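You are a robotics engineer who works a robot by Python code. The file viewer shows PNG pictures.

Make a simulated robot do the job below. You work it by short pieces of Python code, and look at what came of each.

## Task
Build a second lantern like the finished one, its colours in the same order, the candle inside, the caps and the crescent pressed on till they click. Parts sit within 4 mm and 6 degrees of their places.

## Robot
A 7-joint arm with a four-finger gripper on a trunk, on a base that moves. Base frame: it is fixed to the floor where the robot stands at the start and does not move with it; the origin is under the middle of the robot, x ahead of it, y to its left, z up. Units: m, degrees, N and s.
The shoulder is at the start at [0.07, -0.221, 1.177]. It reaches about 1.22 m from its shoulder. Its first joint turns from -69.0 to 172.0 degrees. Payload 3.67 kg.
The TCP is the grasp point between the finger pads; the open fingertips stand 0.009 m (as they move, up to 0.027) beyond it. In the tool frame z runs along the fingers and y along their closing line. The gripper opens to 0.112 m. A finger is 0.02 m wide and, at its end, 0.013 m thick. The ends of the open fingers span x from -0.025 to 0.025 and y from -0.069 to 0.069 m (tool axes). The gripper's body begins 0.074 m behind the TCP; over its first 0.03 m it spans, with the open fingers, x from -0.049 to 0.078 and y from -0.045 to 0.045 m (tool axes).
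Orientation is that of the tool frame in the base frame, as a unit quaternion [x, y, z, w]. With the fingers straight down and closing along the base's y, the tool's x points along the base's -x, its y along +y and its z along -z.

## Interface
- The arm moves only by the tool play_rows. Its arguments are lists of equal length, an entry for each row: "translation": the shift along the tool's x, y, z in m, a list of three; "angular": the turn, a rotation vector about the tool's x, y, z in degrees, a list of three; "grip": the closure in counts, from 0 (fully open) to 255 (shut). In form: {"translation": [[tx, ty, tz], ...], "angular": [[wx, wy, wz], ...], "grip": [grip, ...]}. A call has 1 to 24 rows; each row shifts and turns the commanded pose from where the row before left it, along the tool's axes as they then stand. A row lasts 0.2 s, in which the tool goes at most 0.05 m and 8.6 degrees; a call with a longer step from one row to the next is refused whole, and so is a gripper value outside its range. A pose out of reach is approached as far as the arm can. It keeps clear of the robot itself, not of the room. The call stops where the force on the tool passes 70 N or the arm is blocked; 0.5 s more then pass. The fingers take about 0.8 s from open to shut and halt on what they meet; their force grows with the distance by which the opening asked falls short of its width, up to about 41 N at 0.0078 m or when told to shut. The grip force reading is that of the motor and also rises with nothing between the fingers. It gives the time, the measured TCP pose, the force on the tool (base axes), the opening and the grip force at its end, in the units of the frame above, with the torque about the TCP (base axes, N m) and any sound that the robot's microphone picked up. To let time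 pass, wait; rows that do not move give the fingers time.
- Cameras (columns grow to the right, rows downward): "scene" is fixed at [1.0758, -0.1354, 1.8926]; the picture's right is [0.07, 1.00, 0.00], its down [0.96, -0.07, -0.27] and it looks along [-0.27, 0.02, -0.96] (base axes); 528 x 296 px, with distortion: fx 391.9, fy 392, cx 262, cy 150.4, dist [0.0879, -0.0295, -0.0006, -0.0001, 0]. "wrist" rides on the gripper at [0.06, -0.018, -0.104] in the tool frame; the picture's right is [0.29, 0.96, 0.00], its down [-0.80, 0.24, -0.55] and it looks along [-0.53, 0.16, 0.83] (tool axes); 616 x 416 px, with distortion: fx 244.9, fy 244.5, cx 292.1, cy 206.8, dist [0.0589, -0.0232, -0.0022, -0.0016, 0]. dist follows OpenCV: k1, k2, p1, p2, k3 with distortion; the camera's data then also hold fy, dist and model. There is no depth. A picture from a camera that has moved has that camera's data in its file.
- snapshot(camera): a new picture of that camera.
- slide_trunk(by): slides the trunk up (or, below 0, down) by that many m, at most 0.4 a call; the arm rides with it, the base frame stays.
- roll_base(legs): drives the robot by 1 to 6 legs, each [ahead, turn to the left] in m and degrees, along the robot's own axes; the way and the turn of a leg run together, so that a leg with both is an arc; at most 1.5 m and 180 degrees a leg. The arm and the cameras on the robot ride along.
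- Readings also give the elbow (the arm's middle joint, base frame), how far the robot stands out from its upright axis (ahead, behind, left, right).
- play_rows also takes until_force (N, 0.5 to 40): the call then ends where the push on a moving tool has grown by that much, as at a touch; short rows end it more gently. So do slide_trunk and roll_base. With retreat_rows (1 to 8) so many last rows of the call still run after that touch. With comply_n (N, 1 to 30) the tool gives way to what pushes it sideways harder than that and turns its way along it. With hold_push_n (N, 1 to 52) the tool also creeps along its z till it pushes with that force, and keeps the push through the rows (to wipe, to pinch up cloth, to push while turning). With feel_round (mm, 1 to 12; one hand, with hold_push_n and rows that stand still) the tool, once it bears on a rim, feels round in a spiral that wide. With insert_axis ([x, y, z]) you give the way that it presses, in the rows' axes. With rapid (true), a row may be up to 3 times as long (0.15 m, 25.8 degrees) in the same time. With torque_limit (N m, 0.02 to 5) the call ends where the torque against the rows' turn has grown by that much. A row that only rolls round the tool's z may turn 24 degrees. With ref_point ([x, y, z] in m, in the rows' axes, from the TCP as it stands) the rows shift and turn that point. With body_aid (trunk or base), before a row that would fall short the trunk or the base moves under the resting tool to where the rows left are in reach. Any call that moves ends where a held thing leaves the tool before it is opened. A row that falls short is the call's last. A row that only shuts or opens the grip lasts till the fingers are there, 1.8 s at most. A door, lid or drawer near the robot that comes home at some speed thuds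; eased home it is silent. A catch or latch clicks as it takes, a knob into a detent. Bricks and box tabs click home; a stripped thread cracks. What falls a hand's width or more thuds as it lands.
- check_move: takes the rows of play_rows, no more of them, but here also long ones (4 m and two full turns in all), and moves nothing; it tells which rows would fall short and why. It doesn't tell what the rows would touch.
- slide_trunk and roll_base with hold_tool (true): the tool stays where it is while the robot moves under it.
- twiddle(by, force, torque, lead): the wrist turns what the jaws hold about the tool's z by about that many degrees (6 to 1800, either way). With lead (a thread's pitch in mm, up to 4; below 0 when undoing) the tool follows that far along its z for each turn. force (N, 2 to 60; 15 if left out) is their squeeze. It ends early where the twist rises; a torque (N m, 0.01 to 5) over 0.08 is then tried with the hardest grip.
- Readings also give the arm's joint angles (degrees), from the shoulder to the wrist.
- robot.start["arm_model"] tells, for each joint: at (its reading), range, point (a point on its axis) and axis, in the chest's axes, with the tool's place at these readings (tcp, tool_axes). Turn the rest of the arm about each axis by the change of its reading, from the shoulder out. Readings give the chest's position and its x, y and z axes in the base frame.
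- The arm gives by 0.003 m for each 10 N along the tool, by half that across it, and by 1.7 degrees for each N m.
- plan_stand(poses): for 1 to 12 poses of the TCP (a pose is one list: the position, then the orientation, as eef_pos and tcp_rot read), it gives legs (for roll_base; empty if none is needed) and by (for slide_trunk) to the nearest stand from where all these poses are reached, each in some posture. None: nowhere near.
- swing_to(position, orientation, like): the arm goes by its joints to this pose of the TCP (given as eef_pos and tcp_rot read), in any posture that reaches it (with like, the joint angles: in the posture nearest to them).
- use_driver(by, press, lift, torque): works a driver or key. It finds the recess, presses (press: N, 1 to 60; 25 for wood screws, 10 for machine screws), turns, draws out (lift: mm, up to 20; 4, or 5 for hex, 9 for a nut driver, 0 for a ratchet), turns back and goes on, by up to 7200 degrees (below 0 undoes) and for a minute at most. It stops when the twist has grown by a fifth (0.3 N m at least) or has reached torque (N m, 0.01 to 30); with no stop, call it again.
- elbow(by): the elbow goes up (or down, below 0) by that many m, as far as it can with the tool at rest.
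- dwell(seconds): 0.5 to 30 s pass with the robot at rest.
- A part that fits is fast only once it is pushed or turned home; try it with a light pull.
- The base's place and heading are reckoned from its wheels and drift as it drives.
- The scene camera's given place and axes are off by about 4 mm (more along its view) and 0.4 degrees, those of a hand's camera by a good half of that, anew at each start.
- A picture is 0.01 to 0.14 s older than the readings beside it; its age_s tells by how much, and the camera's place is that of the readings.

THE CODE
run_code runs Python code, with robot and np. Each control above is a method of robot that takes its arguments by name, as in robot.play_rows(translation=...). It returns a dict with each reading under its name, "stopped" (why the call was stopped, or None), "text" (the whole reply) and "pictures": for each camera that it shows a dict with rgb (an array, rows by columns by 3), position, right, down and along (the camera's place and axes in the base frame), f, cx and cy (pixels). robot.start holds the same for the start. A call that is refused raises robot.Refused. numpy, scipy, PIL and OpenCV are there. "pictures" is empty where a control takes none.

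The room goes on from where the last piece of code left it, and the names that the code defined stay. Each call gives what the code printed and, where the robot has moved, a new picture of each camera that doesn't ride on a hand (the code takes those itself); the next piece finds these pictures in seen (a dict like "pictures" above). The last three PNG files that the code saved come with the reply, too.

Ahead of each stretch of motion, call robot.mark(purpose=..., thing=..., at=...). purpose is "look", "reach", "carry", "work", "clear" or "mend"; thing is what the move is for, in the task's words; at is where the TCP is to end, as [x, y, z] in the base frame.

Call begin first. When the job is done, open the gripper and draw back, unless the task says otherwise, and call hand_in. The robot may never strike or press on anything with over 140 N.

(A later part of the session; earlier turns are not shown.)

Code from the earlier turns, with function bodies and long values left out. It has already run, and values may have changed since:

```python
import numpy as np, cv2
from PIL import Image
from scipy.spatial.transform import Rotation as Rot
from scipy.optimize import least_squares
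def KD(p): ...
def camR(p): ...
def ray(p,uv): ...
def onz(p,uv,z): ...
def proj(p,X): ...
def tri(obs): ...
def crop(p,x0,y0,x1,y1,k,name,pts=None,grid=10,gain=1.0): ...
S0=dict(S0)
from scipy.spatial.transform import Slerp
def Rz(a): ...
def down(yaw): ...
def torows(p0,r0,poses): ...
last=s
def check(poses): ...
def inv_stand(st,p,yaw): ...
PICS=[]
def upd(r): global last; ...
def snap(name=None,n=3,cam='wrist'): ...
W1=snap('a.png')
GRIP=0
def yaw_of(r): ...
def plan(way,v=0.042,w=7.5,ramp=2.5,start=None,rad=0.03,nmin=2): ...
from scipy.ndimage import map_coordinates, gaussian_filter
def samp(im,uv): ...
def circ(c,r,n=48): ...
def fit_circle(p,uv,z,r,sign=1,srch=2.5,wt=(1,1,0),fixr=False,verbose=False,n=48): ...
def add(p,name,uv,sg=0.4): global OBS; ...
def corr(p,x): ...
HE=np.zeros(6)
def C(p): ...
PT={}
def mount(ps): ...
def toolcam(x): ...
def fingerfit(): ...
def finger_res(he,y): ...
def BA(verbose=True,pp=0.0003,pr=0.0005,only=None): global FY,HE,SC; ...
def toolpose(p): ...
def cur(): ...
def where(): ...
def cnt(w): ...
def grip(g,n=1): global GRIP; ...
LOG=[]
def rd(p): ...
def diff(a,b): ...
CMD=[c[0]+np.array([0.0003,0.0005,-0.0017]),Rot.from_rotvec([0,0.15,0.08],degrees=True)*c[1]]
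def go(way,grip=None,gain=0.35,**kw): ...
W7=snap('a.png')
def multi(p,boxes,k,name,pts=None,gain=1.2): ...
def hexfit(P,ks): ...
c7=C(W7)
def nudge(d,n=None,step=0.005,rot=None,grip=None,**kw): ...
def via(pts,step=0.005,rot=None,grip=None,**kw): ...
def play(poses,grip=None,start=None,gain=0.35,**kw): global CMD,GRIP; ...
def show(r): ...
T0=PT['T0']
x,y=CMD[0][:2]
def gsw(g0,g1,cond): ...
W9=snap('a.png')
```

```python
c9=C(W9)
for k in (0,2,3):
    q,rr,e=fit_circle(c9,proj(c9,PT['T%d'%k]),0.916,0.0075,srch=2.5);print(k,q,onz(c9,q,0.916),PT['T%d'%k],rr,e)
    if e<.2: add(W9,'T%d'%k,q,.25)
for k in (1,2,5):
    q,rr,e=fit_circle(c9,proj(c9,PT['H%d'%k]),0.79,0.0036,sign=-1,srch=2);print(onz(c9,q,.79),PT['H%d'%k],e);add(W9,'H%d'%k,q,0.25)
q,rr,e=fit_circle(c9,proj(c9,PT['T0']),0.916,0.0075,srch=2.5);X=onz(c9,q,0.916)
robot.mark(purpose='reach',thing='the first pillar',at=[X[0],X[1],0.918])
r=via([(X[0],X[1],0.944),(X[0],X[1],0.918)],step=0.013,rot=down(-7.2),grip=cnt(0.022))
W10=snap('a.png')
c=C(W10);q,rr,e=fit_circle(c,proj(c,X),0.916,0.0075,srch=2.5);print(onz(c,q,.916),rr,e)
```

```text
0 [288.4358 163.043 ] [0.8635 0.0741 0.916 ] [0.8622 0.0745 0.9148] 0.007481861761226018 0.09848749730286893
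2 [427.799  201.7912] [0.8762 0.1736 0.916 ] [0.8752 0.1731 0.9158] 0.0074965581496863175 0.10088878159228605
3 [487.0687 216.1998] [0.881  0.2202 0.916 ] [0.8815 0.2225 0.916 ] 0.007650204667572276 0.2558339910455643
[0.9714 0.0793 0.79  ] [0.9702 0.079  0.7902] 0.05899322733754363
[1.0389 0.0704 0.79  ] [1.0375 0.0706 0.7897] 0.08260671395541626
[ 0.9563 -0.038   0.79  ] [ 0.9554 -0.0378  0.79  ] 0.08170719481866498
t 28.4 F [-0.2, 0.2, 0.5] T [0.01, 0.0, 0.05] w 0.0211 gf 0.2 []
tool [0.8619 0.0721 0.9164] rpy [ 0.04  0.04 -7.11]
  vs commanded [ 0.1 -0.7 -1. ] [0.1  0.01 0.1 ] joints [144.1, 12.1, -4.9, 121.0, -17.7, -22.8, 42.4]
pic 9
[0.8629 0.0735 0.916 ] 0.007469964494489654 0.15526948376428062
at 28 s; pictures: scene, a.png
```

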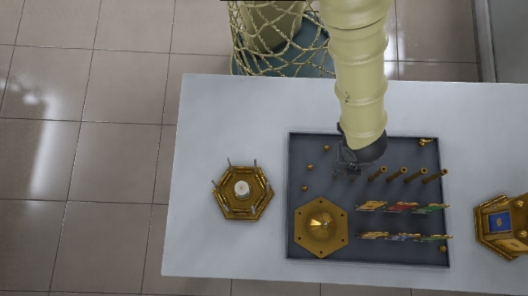

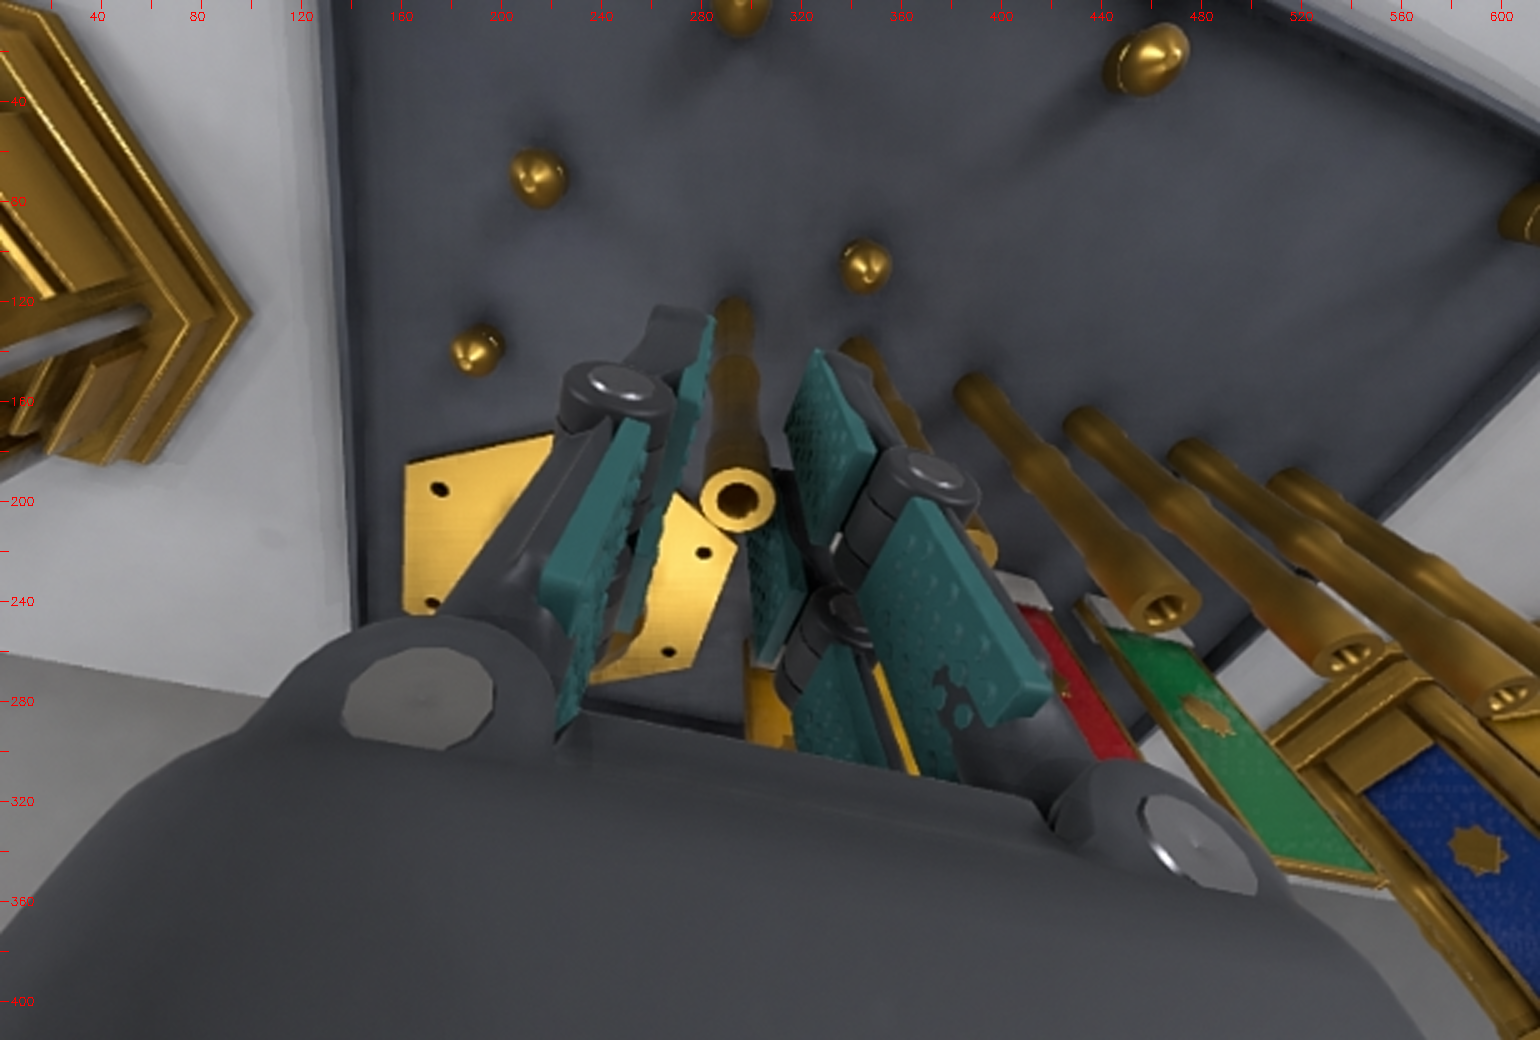

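```python
r=nudge([0.001,0.0014,0.0005],n=1,grip=cnt(0.007))
r=grip(cnt(0.007)) if r['grasp_force']<3 else r
W11=snap()
crop(W11,230,100,370,240,8,'a.png',gain=1.4)
```

```text
t 29.1 F [0.5, 0.0, 0.9] T [-0.01, -0.02, 0.0] w 0.0093 gf 7.7 []
tool [0.8633 0.0746 0.9161] rpy [ 0.12  0.01 -7.15]
  vs commanded [ 0.4  0.6 -1.5] [ 0.14 -0.04  0.02] joints [144.1, 12.1, -4.8, 120.9, -17.6, -23.0, 42.4]
pic 10
at 29 s; pictures: scene, a.png
```

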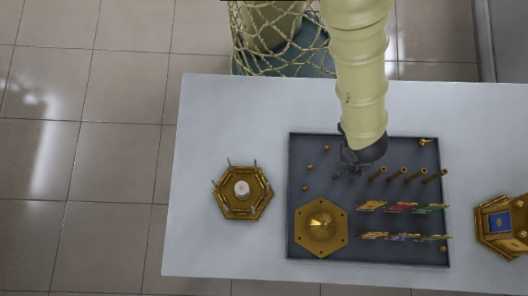

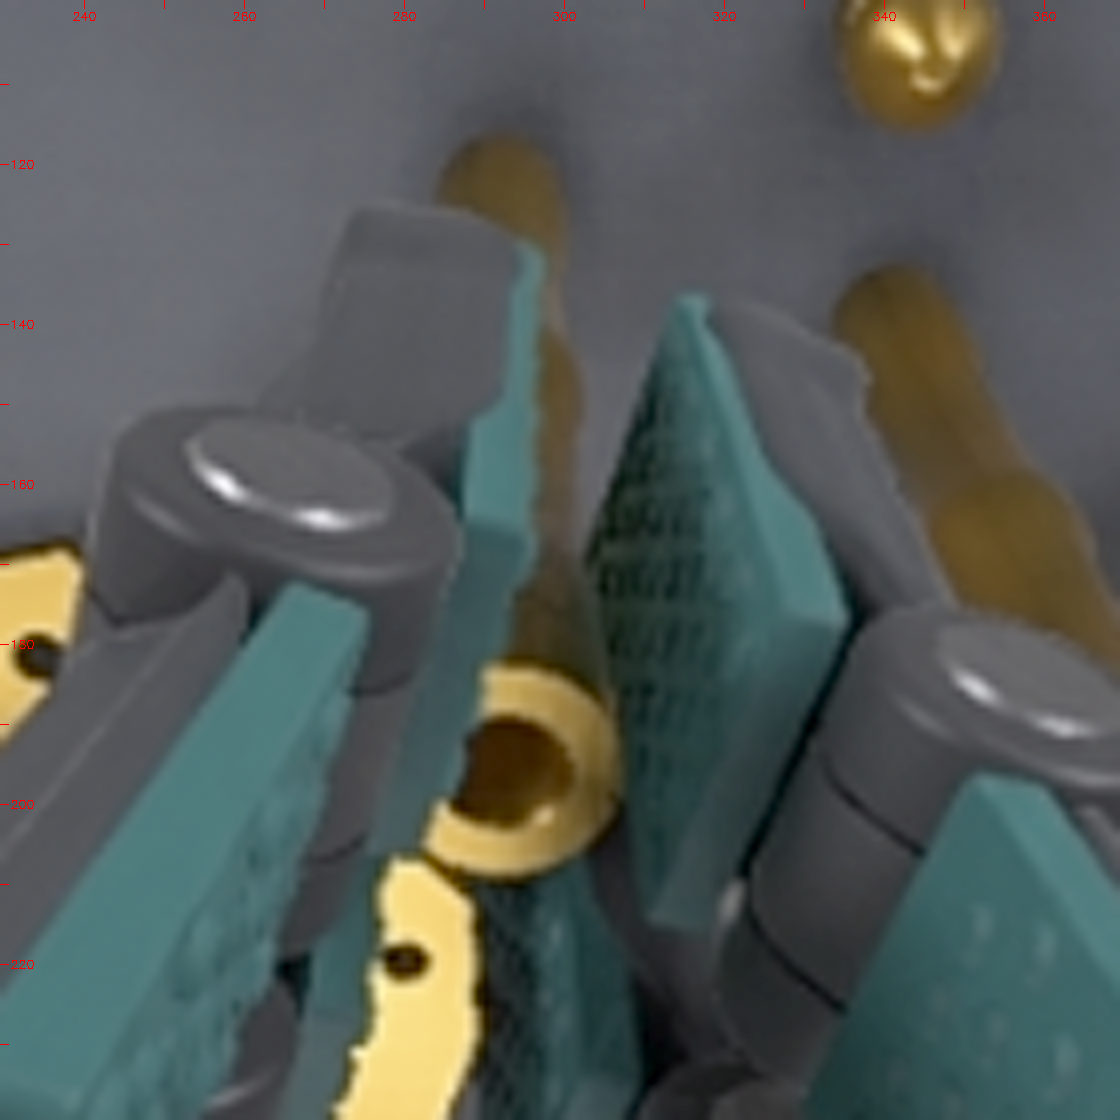

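```python
BC=np.array([0.8843,-0.1910]);BA0=22.75;RP=0.0678;ZP=0.9465
def pin(k,z=None): 
    a=np.radians(BA0+60*k);return np.array([BC[0]+RP*np.cos(a),BC[1]+RP*np.sin(a),ZP if z is None else z])
def carry_tube(k,name):
    P=pin(k);robot.mark(purpose='carry',thing=name,at=[P[0],P[1],0.931])
    x,y,z=CMD[0]
    return go([((x,y,z+0.06),down(-7.2),0.03),((x+0.25*(P[0]-x),min(y-0.03,max(y-0.12,0.0)),1.10),down(-7.2),0.06),((P[0],P[1],1.098),down(-7.2),0.012),((P[0],P[1],1.085),down(-7.2))])
r=carry_tube(5,'the first pillar')
W=snap('a.png');W12=W
```

```text
t 32.9 F [-1.2, 1.0, -0.8] T [0.01, 0.01, 0.01] w 0.0093 gf 8.2 []
tool [ 0.9352 -0.2306  1.0833] rpy [-0.03 -0.28 -7.06]
  vs commanded [-3.1  1.4 -1.7] [-0.06 -0.28  0.14] joints [167.1, 24.6, -32.8, 111.9, -18.5, -44.5, 12.0]
pic 11
at 33 s; pictures: scene, a.png
```

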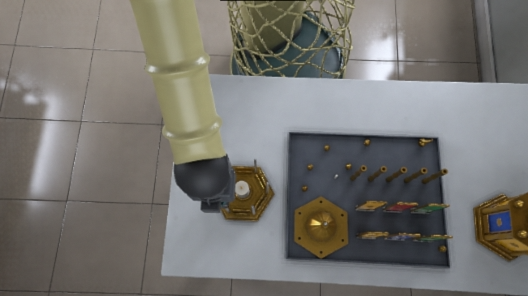

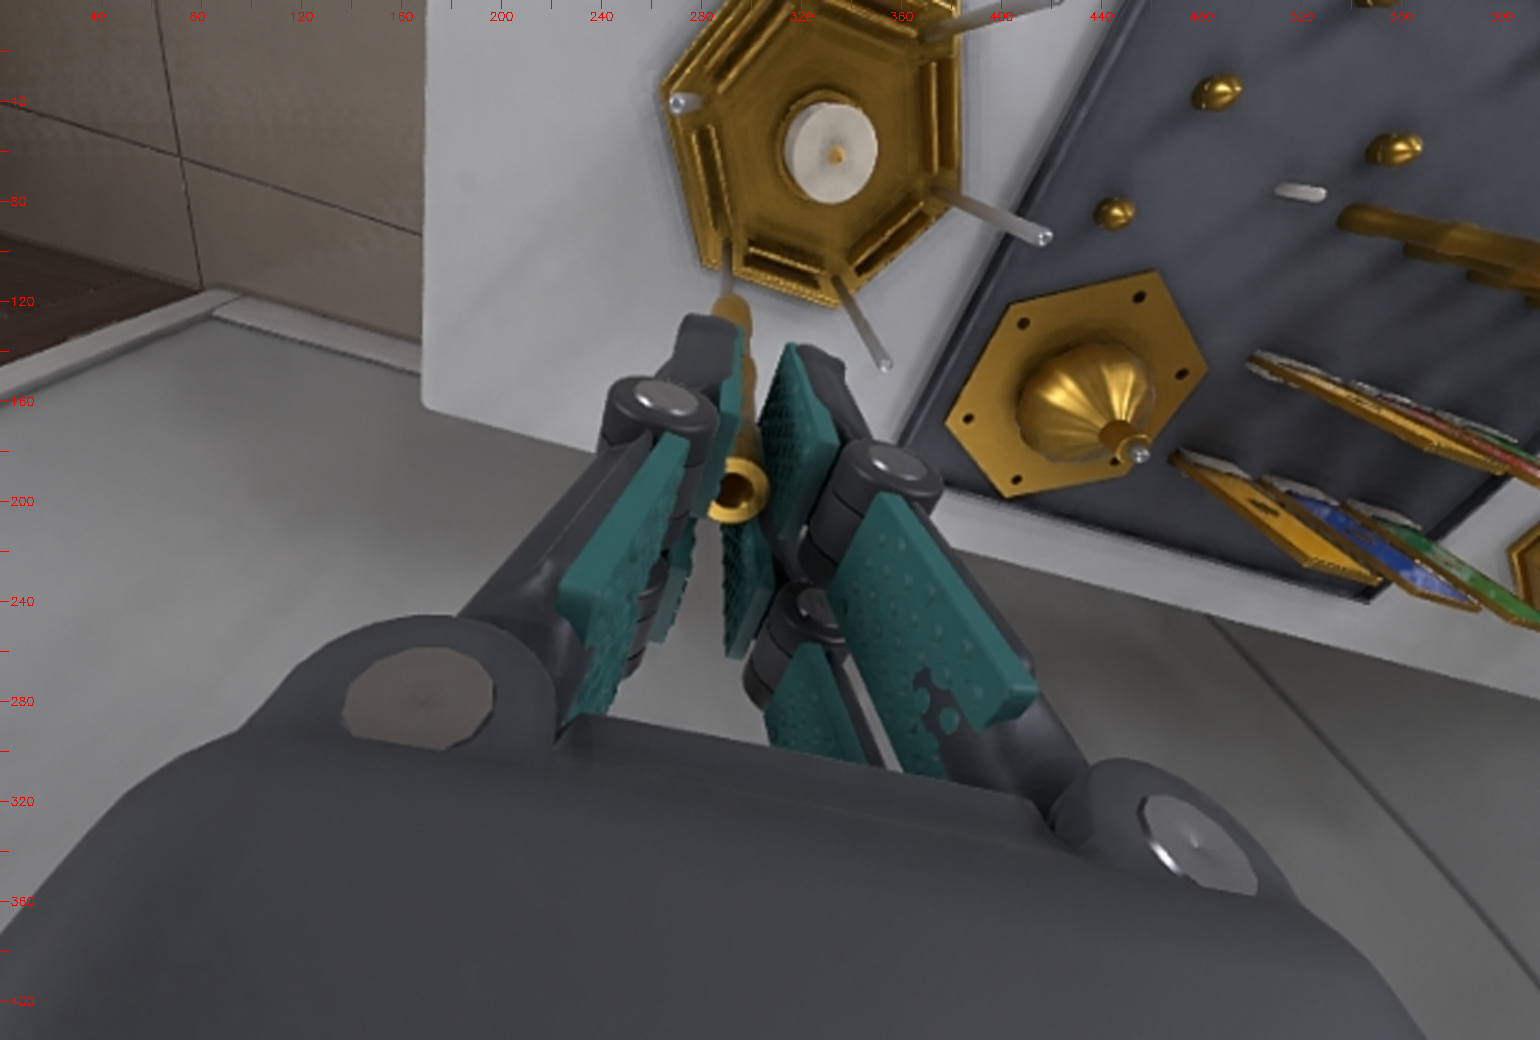

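```python
def fit_arc(p,c,r,a0,a1,g,srch=2.5,sign=1,n=21,fitr=False):
    """level circle (in p's frame) centre c, only the arc a0..a1 deg; returns centre"""
    x=np.array([c[0],c[1],r]);z=c[2];a=np.radians(np.linspace(a0,a1,n))
    def pts(y): return proj(p,np.c_[y[0]+y[2]*np.cos(a),y[1]+y[2]*np.sin(a),z+0*a])
    for it in range(4):
        q=pts(x);nn=pts(x+[0,0,1e-4])-q;t=np.gradient(q,axis=0);m=np.c_[t[:,1],-t[:,0]];m/=np.linalg.norm(m,axis=1,keepdims=True);nn=m*np.sign(np.sum(m*nn,1))[:,None]
        d=np.linspace(-srch,srch,51);P=q[:,None]+nn[:,None]*d[None,:,None]
        v=map_coordinates(g,[P[...,1],P[...,0]],order=3,mode='nearest');gr=np.gradient(v,d,axis=1);gr=-sign*gr if sign else np.abs(gr)
        k=gr.argmax(1);st=gr.max(1);e=q+nn*d[k][:,None];w=np.clip(st/np.percentile(st,60),0,1)*((k>0)&(k<50))
        o=least_squares(lambda y:np.r_[w*np.sum((pts(y)-e)*nn,1),(y[2]-r)*(1 if fitr else 1e5)],x,loss='soft_l1',f_scale=0.2,x_scale=1e-3);x=o.x;srch=max(1.3,srch*.7)
    return np.array([x[0],x[1],z]),x[2],np.sqrt(np.mean(o.fun**2)),pts(x)
def yel(im): im=im.astype(float);return (im[...,0]-im[...,2])
def tcam(W): p=dict(toolcam(HE));p['rgb']=W['rgb'];return p
def tube_in_hand(W,ztop=0.0):
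    p=tcam(W)
    top,_,e1,q1=fit_arc(p,(0,0,ztop),0.0075,-10,230,W['rgb'].astype(float)@[1,1,0],srch=2.5)
    bot,_,e2,q2=fit_arc(p,(0,0,ztop+0.13),0.0075,-70,80,yel(W['rgb']),srch=3)
    print('top',top*1e3,round(e1,2),'bottom',bot*1e3,round(e2,2));return top,bot,np.vstack([q1,q2])
top,bot,q=tube_in_hand(W11)
top,bot,q=tube_in_hand(W)
c=C(W)
qq,rr,e=fit_circle(c,proj(c,[*BC,0.8605]),0.8605,0.019,wt=(0,0,1));print('candle',onz(c,qq,.8605),rr,e)
for k in range(6):
    if k==2: continue
    qq,rr,e=fit_circle(c,proj(c,PT['H%d'%k]),0.79,0.0036,sign=-1,srch=2);print(k,(onz(c,qq,.79)-PT['H%d'%k])*1e3,e)
pp=proj(c,[pin(k) for k in range(6)])
def box(uv,h=14): u,v=np.round(uv).astype(int);u=int(np.clip(u,h,616-h));v=int(np.clip(v,h,416-h));return (u-h,v-h,u+h,v+h)
multi(W,[box(pp[k]) for k in (4,0,1)]+[box(proj(tcam(W),bot))],14,'a.png',pts=np.vstack([pp,q]+[proj(c,circ(pin(k)-[0,0,.002],.003,10)) for k in range(6)]))
```

```text
top [ 1.1665 -0.3461  0.    ] 0.15 bottom [  0.4755   0.2758 130.    ] 0.19
top [ 1.2569 -0.4019  0.    ] 0.08 bottom [ -0.2807   0.2946 130.    ] 0.24
candle [ 0.8841 -0.1911  0.8605] 0.01893931033605583 0.18652901149922313
0 [ 0.1152  0.4055 -0.0844] 0.09536019660776697
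1 [ 0.0698  0.4723 -0.1853] 0.09048822174036236
3 [-0.1406  0.2063  0.6251] 0.10710773046391635
4 [-0.2317  0.0626  0.7961] 0.062122984818377684
5 [-0.2687  0.3327  0.0402] 0.0629292686234874
at 33 s; pictures: a.png
```

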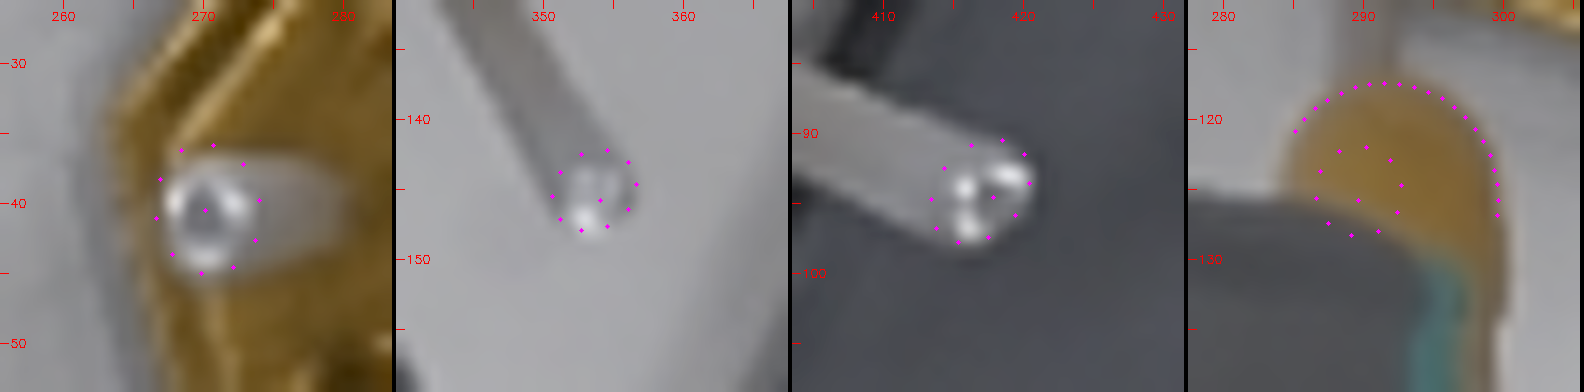

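```python
where()
P=pin(5);tgt=np.array([P[0]-0.0003,P[1]-0.0003,1.083])
r=via([tgt],step=0.002,rot=down(-7.2),gain=0.0)
print(tgt)
```

```text
tool [ 0.9352 -0.2306  1.0833] rpy [-0.03 -0.28 -7.06]
t 33.8 F [0.3, -0.5, -0.4] T [0.01, 0.02, 0.01] w 0.0093 gf 8.5 []
tool [ 0.9372 -0.2332  1.0839] rpy [ 0.01  0.29 -7.62]
  vs commanded [-2.8  0.1 -0.2] [ 0.01  0.11 -0.33] joints [165.6, 23.2, -33.9, 111.2, -14.8, -44.8, 9.2]
[ 0.938  -0.2323  1.083 ]
at 34 s; pictures: scene
```

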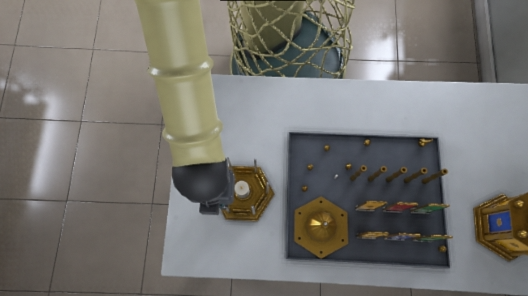

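```python
def endpos(off): p,R=cur();return p+R.apply(off)
off=np.array([-0.0003,0.0003,0.132])
b=endpos(off);d=P[:2]-b[:2];print(b,d)
p,R=cur()
r=via([(p[0]+d[0],p[1]+d[1],p[2]-0.002),(p[0]+d[0],p[1]+d[1],p[2]-0.020)],step=0.003,until_force=3)
print(endpos(off)-P)
W=snap();top,bot,q=tube_in_hand(W,0.002)
crop(W,240,60,380,220,6,'a.png')
```

```text
[ 0.9368 -0.2328  0.9519] [0.0014 0.0007]
t 36.2 F [0.0, 0.6, -0.9] T [0.01, 0.02, 0.05] w 0.0093 gf 7.9 []
tool [ 0.9402 -0.2317  1.0653] rpy [-0.14  0.2  -7.6 ]
  vs commanded [-1.3  0.8  1.2] [-0.16  0.04 -0.31] joints [163.9, 24.1, -33.6, 111.4, -14.9, -42.8, 9.3]
[ 0.0018  0.0003 -0.0132]
pic 12
top [-0.1032  0.1628  2.    ] 0.09 bottom [  0.3036  -0.3057 132.    ] 0.28
at 36 s; pictures: scene, a.png
```

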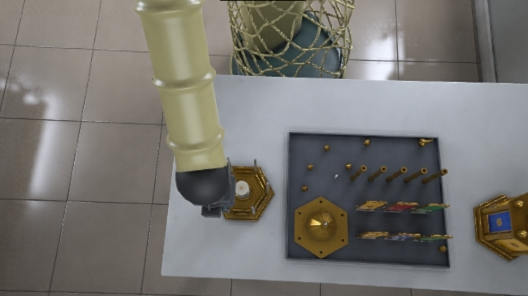

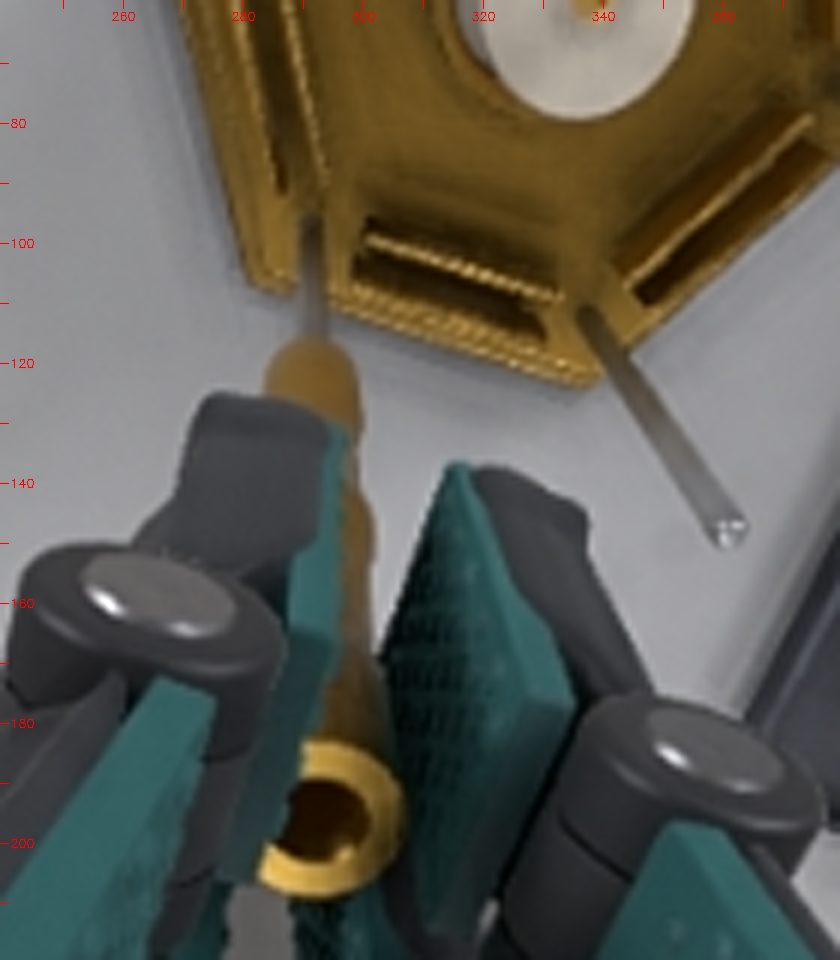

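```python
r=via([(P[0]-0.0003,P[1],1.045),(P[0]-0.0003,P[1],0.926)],step=0.01,rot=down(-7.4),until_force=5)
W=snap('a.png')
```

```text
t 39.2 F [1.8, 1.2, -1.0] T [0.05, -0.09, 0.03] w 0.0093 gf 8.5 ["stopped in row 8: the force on the tool changed by as much as was asked; the commanded pose now lies on the row's line, as far along as the tool got"]
tool [ 0.9394 -0.2347  1.0124] rpy [ 0.13 -0.17 -7.36]
  vs commanded [ 0.6 -2.2 -0. ] [ 0.01 -0.17 -0.16] joints [160.3, 26.2, -33.5, 113.0, -15.4, -36.5, 9.0]
pic 13
at 39 s; pictures: scene, a.png
```

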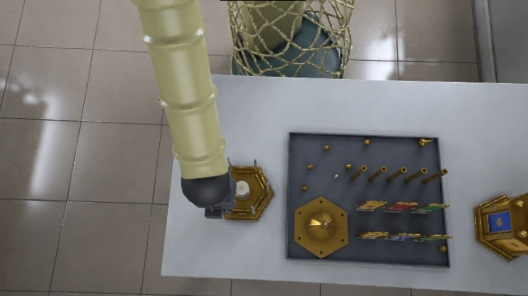

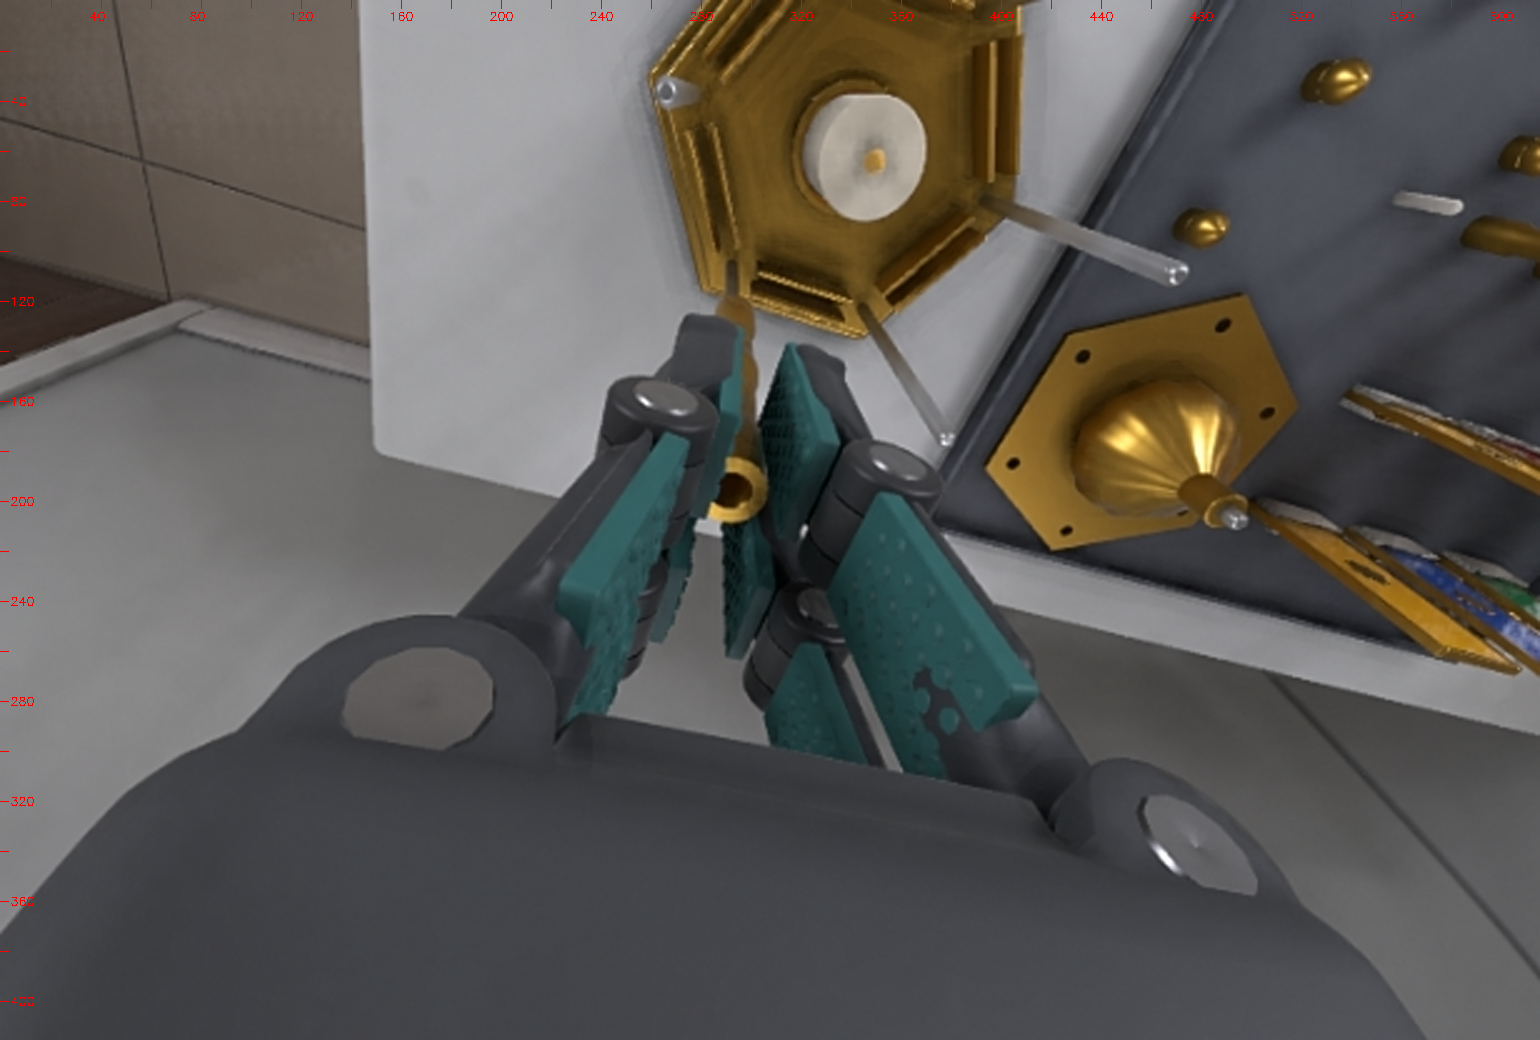

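```python
def refcheck(W,holes=(0,1,3,4,5)):
    c=C(W);out=[]
    for k in holes:
        uv=proj(c,PT['H%d'%k])
        if not(5<uv[0]<610 and 5<uv[1]<410): continue
        qq,rr,e=fit_circle(c,uv,0.79,0.0036,sign=-1,srch=2)
        if e<.16 and abs(rr-.0037)<.0003: out.append((onz(c,qq,.79)-PT['H%d'%k])[:2]*1e3)
    print('holes shift',np.round(out,1).tolist())
    qq,rr,e=fit_circle(c,proj(c,[*BC,0.8605]),0.8605,0.019,wt=(0,0,1));print('candle',(onz(c,qq,.8605)[:2]-[0.8841,-0.1911])*1e3,round(rr,4),round(e,2))
refcheck(W);refcheck(PICS[12])
top,bot,q=tube_in_hand(W,0.002)
def pinview(W,ks,name,extra=None):
    c=C(W);pp=proj(c,[pin(k) for k in range(6)])
    multi(W,[box(pp[k]) for k in ks]+([box(extra)] if extra is not None else []),13,name,pts=np.vstack([pp]+[proj(c,circ(pin(k)-[0,0,.002],.003,10)) for k in range(6)]))
pinview(W,(4,0,1),'a.png')
print(last['eef_pos'],last['chest position'],last['chest axes'])
```

```text
holes shift [[1.6, -0.1], [1.6, 0.2], [1.6, -0.8], [1.2, -0.8], [1.4, -0.4]]
candle [ 0.9655 -0.97  ] 0.019 0.15
holes shift [[-0.1, 0.8], [-0.0, 1.2], [-0.2, 0.4], [-0.1, 0.6]]
candle [-0.3366  0.0062] 0.0191 0.15
top [ 0.1098 -0.1499  2.    ] 0.2 bottom [ -1.2769   2.024  132.    ] 0.36
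[0.9383, -0.2346, 1.0138] [0.166, 0.0441, 1.1778] [[0.8656, 0.5007, -0.0005], [-0.5007, 0.8656, 0.0006], [0.0008, -0.0003, 1.0]]
at 39 s; pictures: a.png
```

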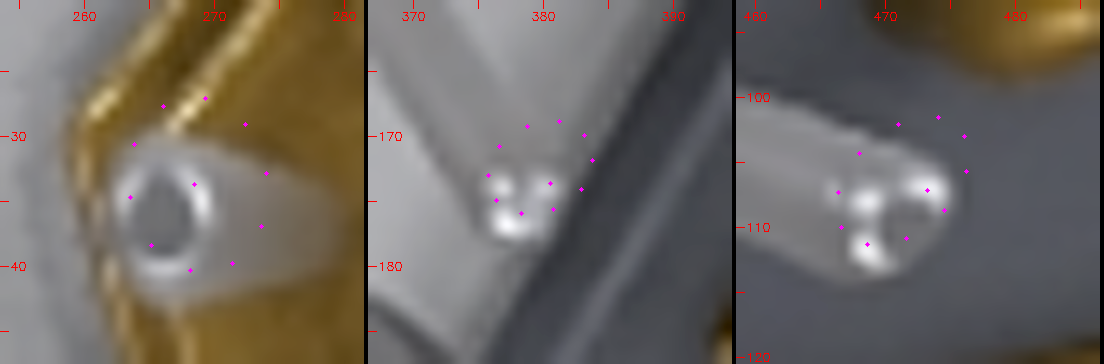

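```python
p,R=cur();x,y=p[0]+0.0003,p[1]+0.0021
r=via([(x,y,p[2]-0.004),(x,y,0.926)],step=0.01,until_force=7)
W=snap('a.png');refcheck(W);top,bot,q=tube_in_hand(W,0.002);print(last['eef_pos'])
```

```text
t 43.3 F [2.8, -1.6, 0.3] T [0.0, -0.03, 0.01] w 0.0093 gf 8.7 ["stopped in row 10: the force on the tool changed by as much as was asked; the commanded pose now lies on the row's line, as far along as the tool got"]
tool [ 0.9384 -0.233   0.9315] rpy [-0.01 -0.29 -7.27]
  vs commanded [-0.8 -1.9  0. ] [-0.15 -0.21 -0.02] joints [152.7, 29.4, -31.8, 113.3, -15.5, -28.7, 9.2]
pic 14
holes shift [[0.3, -0.3], [0.3, -0.3], [0.3, -0.7], [0.1, -0.7], [0.1, -0.5]]
candle [-0.0703 -0.8737] 0.019 0.2
top [-0.657   0.3267  2.    ] 0.4 bottom [ -3.7271   0.4594 132.    ] 0.38
[0.9388, -0.233, 0.9323]
at 43 s; pictures: scene, a.png
```

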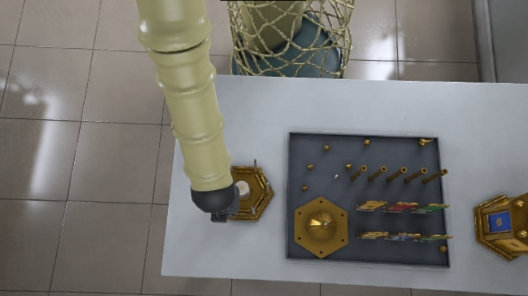

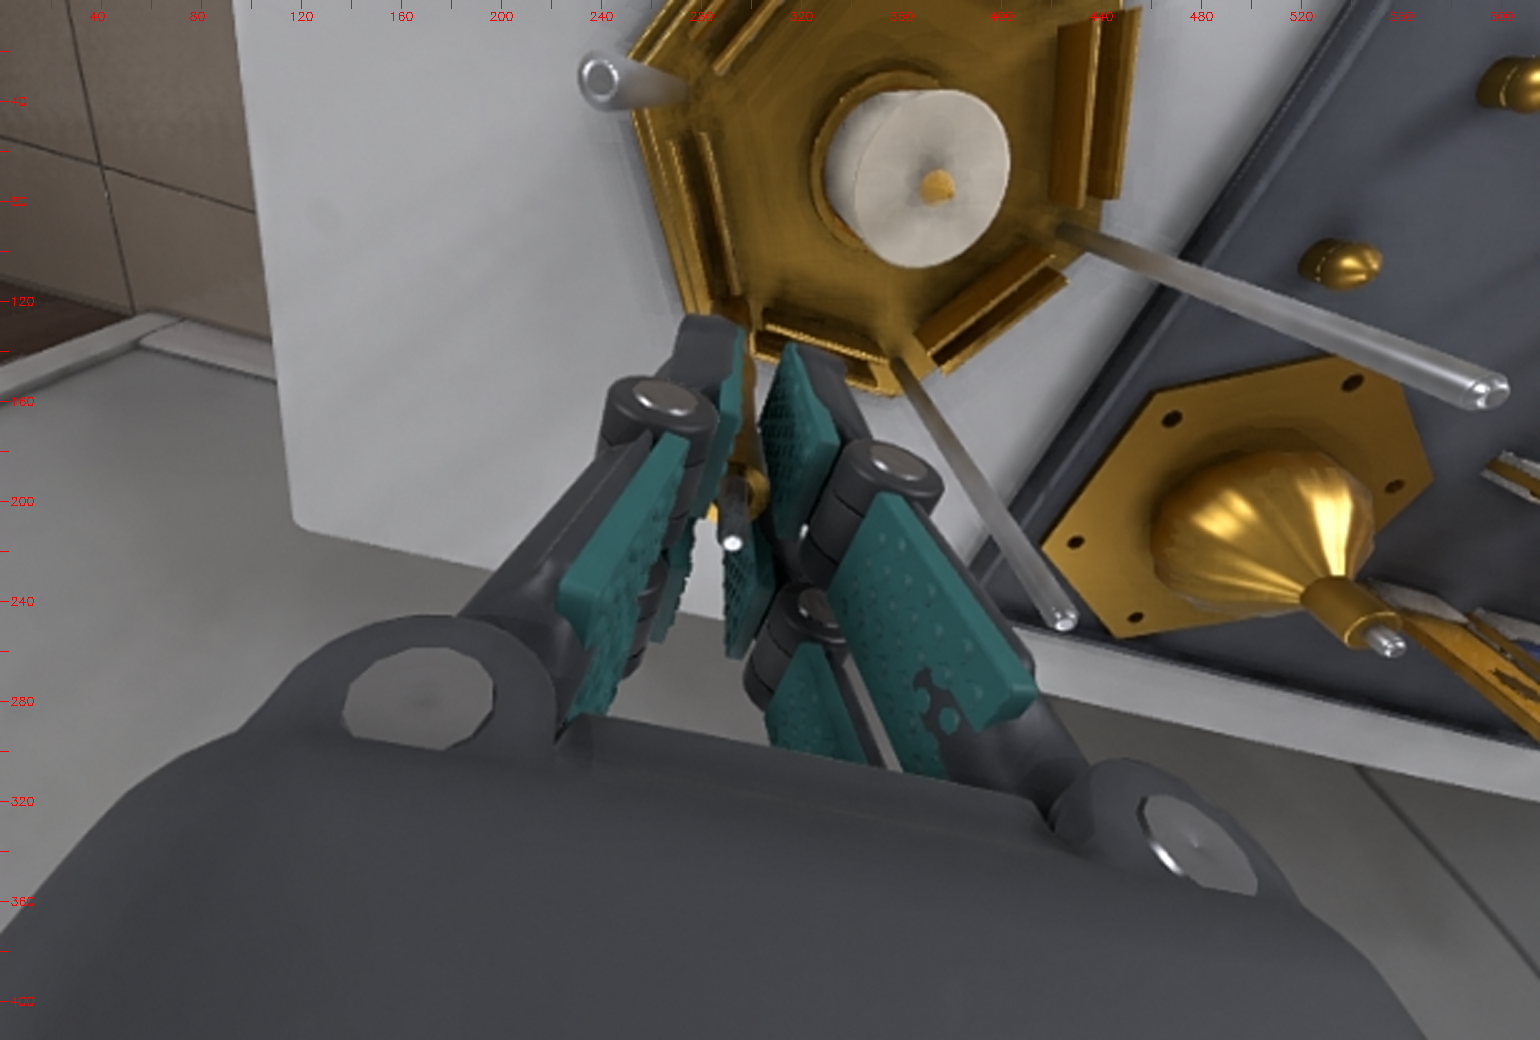

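```python
robot.mark(purpose='clear',thing='the first pillar',at=[0.938,-0.232,1.02])
grip(cnt(0.024))
r=upd(robot.slide_trunk(by=0.09));show(r);m=where();print(r['chest position'],CMD[0])
CMD=[CMD[0]+[0,0,0.09],CMD[1]]
def to_tube(j,name):
    X=PT['T%d'%j];robot.mark(purpose='reach',thing=name,at=[X[0],X[1],0.918])
    x,y,z=CMD[0];way=[]
    if z<0.98: way=[((x,y,1.0),down(-7.2),0.025)]
    return go(way+[((X[0],X[1],1.0),down(-7.2),0.045),((X[0],X[1],0.95),down(-7.2))],grip=cnt(0.024))
r=to_tube(1,'the second pillar')
W=snap('a.png')
def tube_top(W,j):
    c=C(W);q,rr,e=fit_circle(c,proj(c,PT['T%d'%j]),0.915,0.0075,srch=4);X=onz(c,q,0.915);p,R=toolpose(W)
    print('tube',X,round(rr,5),round(e,2),'vs known',(X-PT['T%d'%j])*1e3,'vs tool',(X-p)*1e3);return X
X=tube_top(W,1)
```

```text
t 44.0 F [0.2, -0.1, 0.1] T [0.03, -0.03, 0.02] w 0.0239 gf 0.2 ['mean force: [0.67, -0.35, 0.08]']
t 45.7 F [-0.3, -0.3, 0.6] T [-0.01, 0.0, -0.01] w 0.0239 gf 0.1 []
tool [ 0.939  -0.2313  1.0224] rpy [ 0.12 -0.17 -7.31]
[0.1666, 0.0433, 1.2656] [ 0.9389 -0.2318  0.9315]
t 48.6 F [0.0, 0.0, -0.5] T [-0.01, 0.0, -0.02] w 0.0239 gf 0.1 []
tool [0.8676 0.1236 0.9523] rpy [ 0.18 -0.24 -7.26]
  vs commanded [-1.3  0.1  2.3] [ 0.15 -0.26 -0.06] joints [136.0, 4.3, -4.3, 116.9, -0.6, -18.7, 31.8]
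pic 15
tube [0.8701 0.1237 0.915 ] 0.00755 0.1 vs known [ 1.2464  0.1697 -0.536 ] vs tool [  2.5366   0.0988 -37.2549]
at 49 s; pictures: scene, a.png
```

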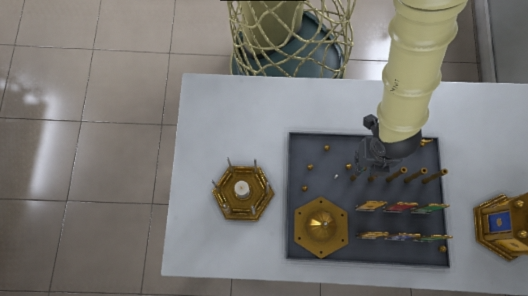

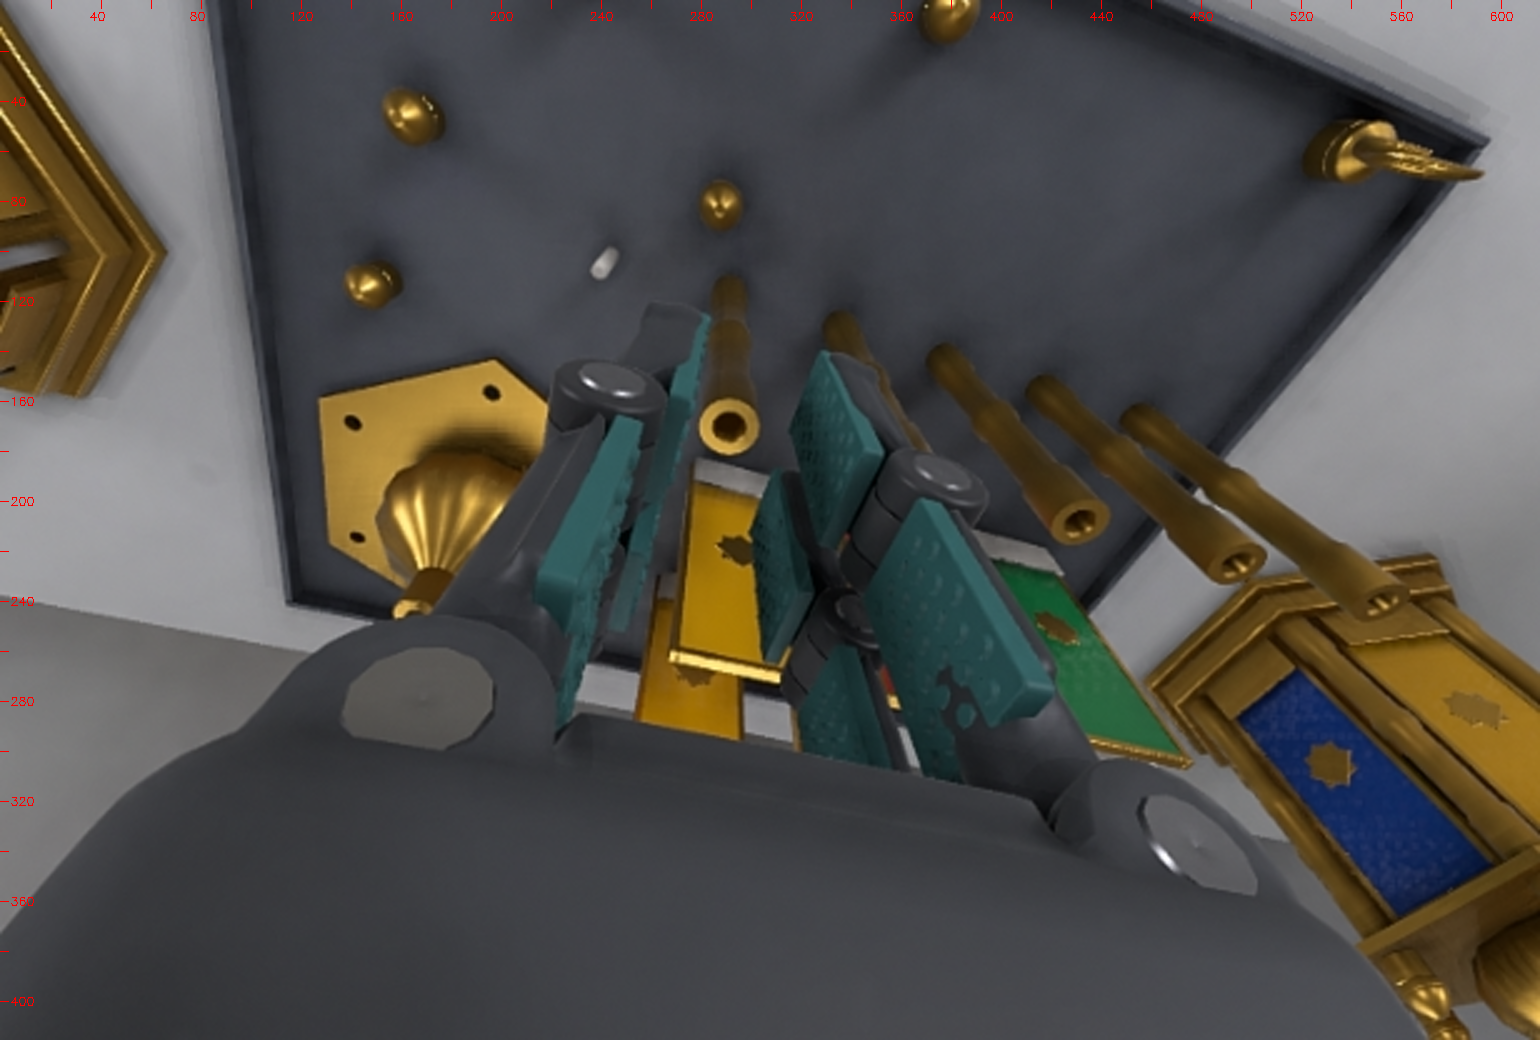

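```python
def autoholes(W,ks):
    c=C(W)
    for k in ks:
        uv=proj(c,PT['H%d'%k])
        qq,rr,e=fit_circle(c,uv,0.79,0.0036,sign=-1,srch=2.5)
        if e<.16 and abs(rr-.0037)<.0003: add(W,'H%d'%k,qq,.25)
        else: print('skip',k,e,rr)
autoholes(W10,(1,2,5));autoholes(W12,(0,1,3,4,5));autoholes(PICS[12],(0,1,3,4,5));autoholes(PICS[13],(0,1,3,4,5));autoholes(PICS[14],(0,3,4,5));autoholes(PICS[15],(0,4,5))
for Wx,js in((W10,(0,2)),(PICS[15],(1,3))):
    c=C(Wx)
    for j in js:
        q,rr,e=fit_circle(c,proj(c,PT['T%d'%j]),0.915,0.0075,srch=4);print(j,rr,e)
        if e<.17: add(Wx,'T%d'%j,q,.25)
for i in (11,12,13,14):
    c=C(PICS[i]);qq,rr,e=fit_circle(c,proj(c,[*BC,0.8605]),0.8605,0.019,wt=(0,0,1));add(PICS[i],'Cn',qq,.3)
add(W12,'R4',(270.1,40.6),.4);add(W12,'R0',(353.8,145.9),.4);add(W12,'R1',(417.9,94.9),.4)
add(PICS[13],'R4',(266,35.8),.4);add(PICS[13],'R0',(378.2,175.5),.4);add(PICS[13],'R1',(471.6,110),.4)
multi(PICS[14],[box((239,30)),box((425.5,248)),box((595.5,156)),box((556,258))],13,'a.png')
BA(pp=0.0006,pr=0.0007,only='RHTCt')
```

```text
skip 3 0.11605909239435085 0.0033777014465977352
0 0.007538316725035567 0.15883237411711107
2 0.007688733457888807 0.3650221391390654
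1 0.007551159798122999 0.09852605981143354
3 0.007602764474746946 0.18962841332948668
chi2 93.72644908992376 dof 219
HE [-0.2463  0.4807  1.2655  0.904   5.1786 -0.2108] sd [0.1579 0.3694 1.1517 1.6754 1.1155 0.8077]
SC [-9.6775  0.2389 -2.1212  1.3753 -2.9588 14.6793] FY [24.7733  5.2276 44.5969  8.9731  0.5563  1.6144 25.1305  0.7821  1.6826]
pic shifts [[-0.5, -0.4, 0.1, 0.4, -0.4, 0.2], [0.0, -0.1, -0.0, 0.0, 0.1, 0.0], [-0.0, 0.0, -0.0, 0.0, -0.0, 0.1], [-0.0, 0.6, -0.2, -0.3, 0.0, -0.4], [0.6, 0.6, -0.3, -0.1, -0.0, 0.5], [-0.7, 0.4, -0.0, -0.0, 0.3, -0.1], [-0.1, -0.7, 0.3, 0.1, 0.0, -0.1], [0.3, -0.1, 0.1, -0.1, 0.2, -0.0], [-0.3, 0.2, -0.2, -0.1, -0.1, 0.2], [-0.3, 0.1, 0.3, -0.1, -0.3, 0.0], [0.9, -0.8, -0.1, 0.2, 0.2, -0.3], [0.4, 0.3, 0.1, -0.0, 0.2, 0.0], [-0.1, -0.5, -0.2, 0.1, -0.1, -0.1]]
Cn [ 0.8846 -0.1915  0.8597] [0.6 0.8 3.4] [[-0.2, -0.1], [-0.3, 0.3], [1.0, -1.1], [0.6, 0.5]]
H0 [0.9299 0.0248 0.7898] [0.6 0.4 1.1] [[-0.3, -0.3], [0.1, -0.1], [0.0, 0.0], [0.4, 0.4], [-0.5, 0.5], [-0.1, 0.1], [-0.5, 0.2], [0.9, -0.9], [0.4, 0.3], [-0.3, -0.5]]
H1 [0.971  0.0789 0.7899] [0.7 0.4 1.2] [[-0.4, -0.3], [0.1, 0.1], [0.5, 0.2], [-0.3, 0.4], [-0.1, -0.5], [0.4, -0.0], [-0.1, 0.1], [-0.6, 0.2], [0.8, -0.8]]
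H2 [1.0383 0.0703 0.7898] [0.7 0.4 1.2] [[-0.3, -0.4], [-0.1, 0.0], [-0.2, 0.8], [0.0, -0.6], [0.3, -0.0]]
H3 [1.0647 0.0075 0.7896] [0.7 0.5 1.2] [[-0.3, -0.4], [-0.1, -0.1], [-0.2, 0.9], [-0.2, 0.1], [0.8, -0.6], [0.3, 0.1]]
H4 [ 1.0237 -0.0466  0.7896] [0.7 0.4 1.2] [[-0.4, -0.4], [-0.0, -0.1], [-0.1, 0.2], [-0.3, 0.1], [0.7, -0.6], [0.3, 0.2], [-0.2, -0.4]]
H5 [ 0.9561 -0.038   0.7897] [0.6 0.4 1.1] [[-0.4, -0.5], [0.0, -0.1], [0.0, 0.0], [-0.4, 0.2], [0.1, -0.5], [0.4, -0.0], [-0.2, 0.2], [-0.4, 0.1], [0.8, -0.8], [0.3, 0.3], [-0.4, -0.4]]
R0 [ 0.9472 -0.1659  0.9475] [1.  0.9 2.3] [[-0.3, 0.5], [-0.4, 0.2], [1.5, -1.3]]
R1 [ 0.8936 -0.1246  0.9478] [0.6 1.1 2. ] [[-0.2, -0.0], [-0.2, 0.4], [1.7, -1.7]]
R2 [ 0.8309 -0.1503  0.9464] [0.6 0.4 1.2] [[-0.2, -0.5], [0.8, 1.3], [-2.9, 1.9]]
R3 [ 0.8224 -0.2177  0.9453] [0.6 0.8 2.4] [[0.0, 0.2], [1.2, -1.7], [-4.1, 2.7]]
R4 [ 0.8763 -0.2587  0.946 ] [0.6 0.4 1.2] [[0.1, 0.0], [0.6, 0.8], [-2.6, 1.6], [-0.4, 0.0], [1.7, -1.7]]
R5 [ 0.939  -0.2325  0.9447] [1.3 1.1 2.4] [[0.3, 0.2], [0.5, 0.5]]
T0 [0.8632 0.0739 0.9153] [0.6 0.3 1.1] [[-0.5, -0.4], [-0.1, -0.1], [0.9, 1.1], [-0.1, -1.1], [0.7, -0.2]]
T1 [0.8696 0.1235 0.9152] [0.6 0.3 1.1] [[-0.7, -0.4], [-0.0, -0.2], [-0.1, -0.1], [1.2, 1.0], [-0.2, -0.9]]
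T2 [0.8758 0.1731 0.9154] [0.6 0.4 1.1] [[-0.5, -0.3], [0.0, -0.1], [0.0, -0.0], [-0.4, -1.1]]
T3 [0.8821 0.2224 0.9154] [0.6 0.4 1.2] [[-0.6, -0.3], [0.0, -0.1], [-0.1, 0.0]]
T4 [0.8882 0.2721 0.9162] [0.7 0.4 1.8] [[0.0, -0.1], [0.0, 0.0]]
T5 [0.8945 0.3215 0.9157] [0.9 0.7 2.9] [[0.0, -0.1], [-0.0, 0.0]]
top [0.9972 0.0157 0.8769] [0.8 0.7 1.3] [[-0.8, 0.6], [-0.3, -0.2], [-0.3, -0.5]]
tr2 [1.1278 0.3372 0.7926] [1.8 1.2 2.9] [[0.1, -0.0], [-0.1, 0.0]]
tr3 [ 1.0733 -0.088   0.7939] [1.6 0.9 9.8] [[-0.4, -0.3], [-0.2, -0.1]]
at 49 s; pictures: a.png
```

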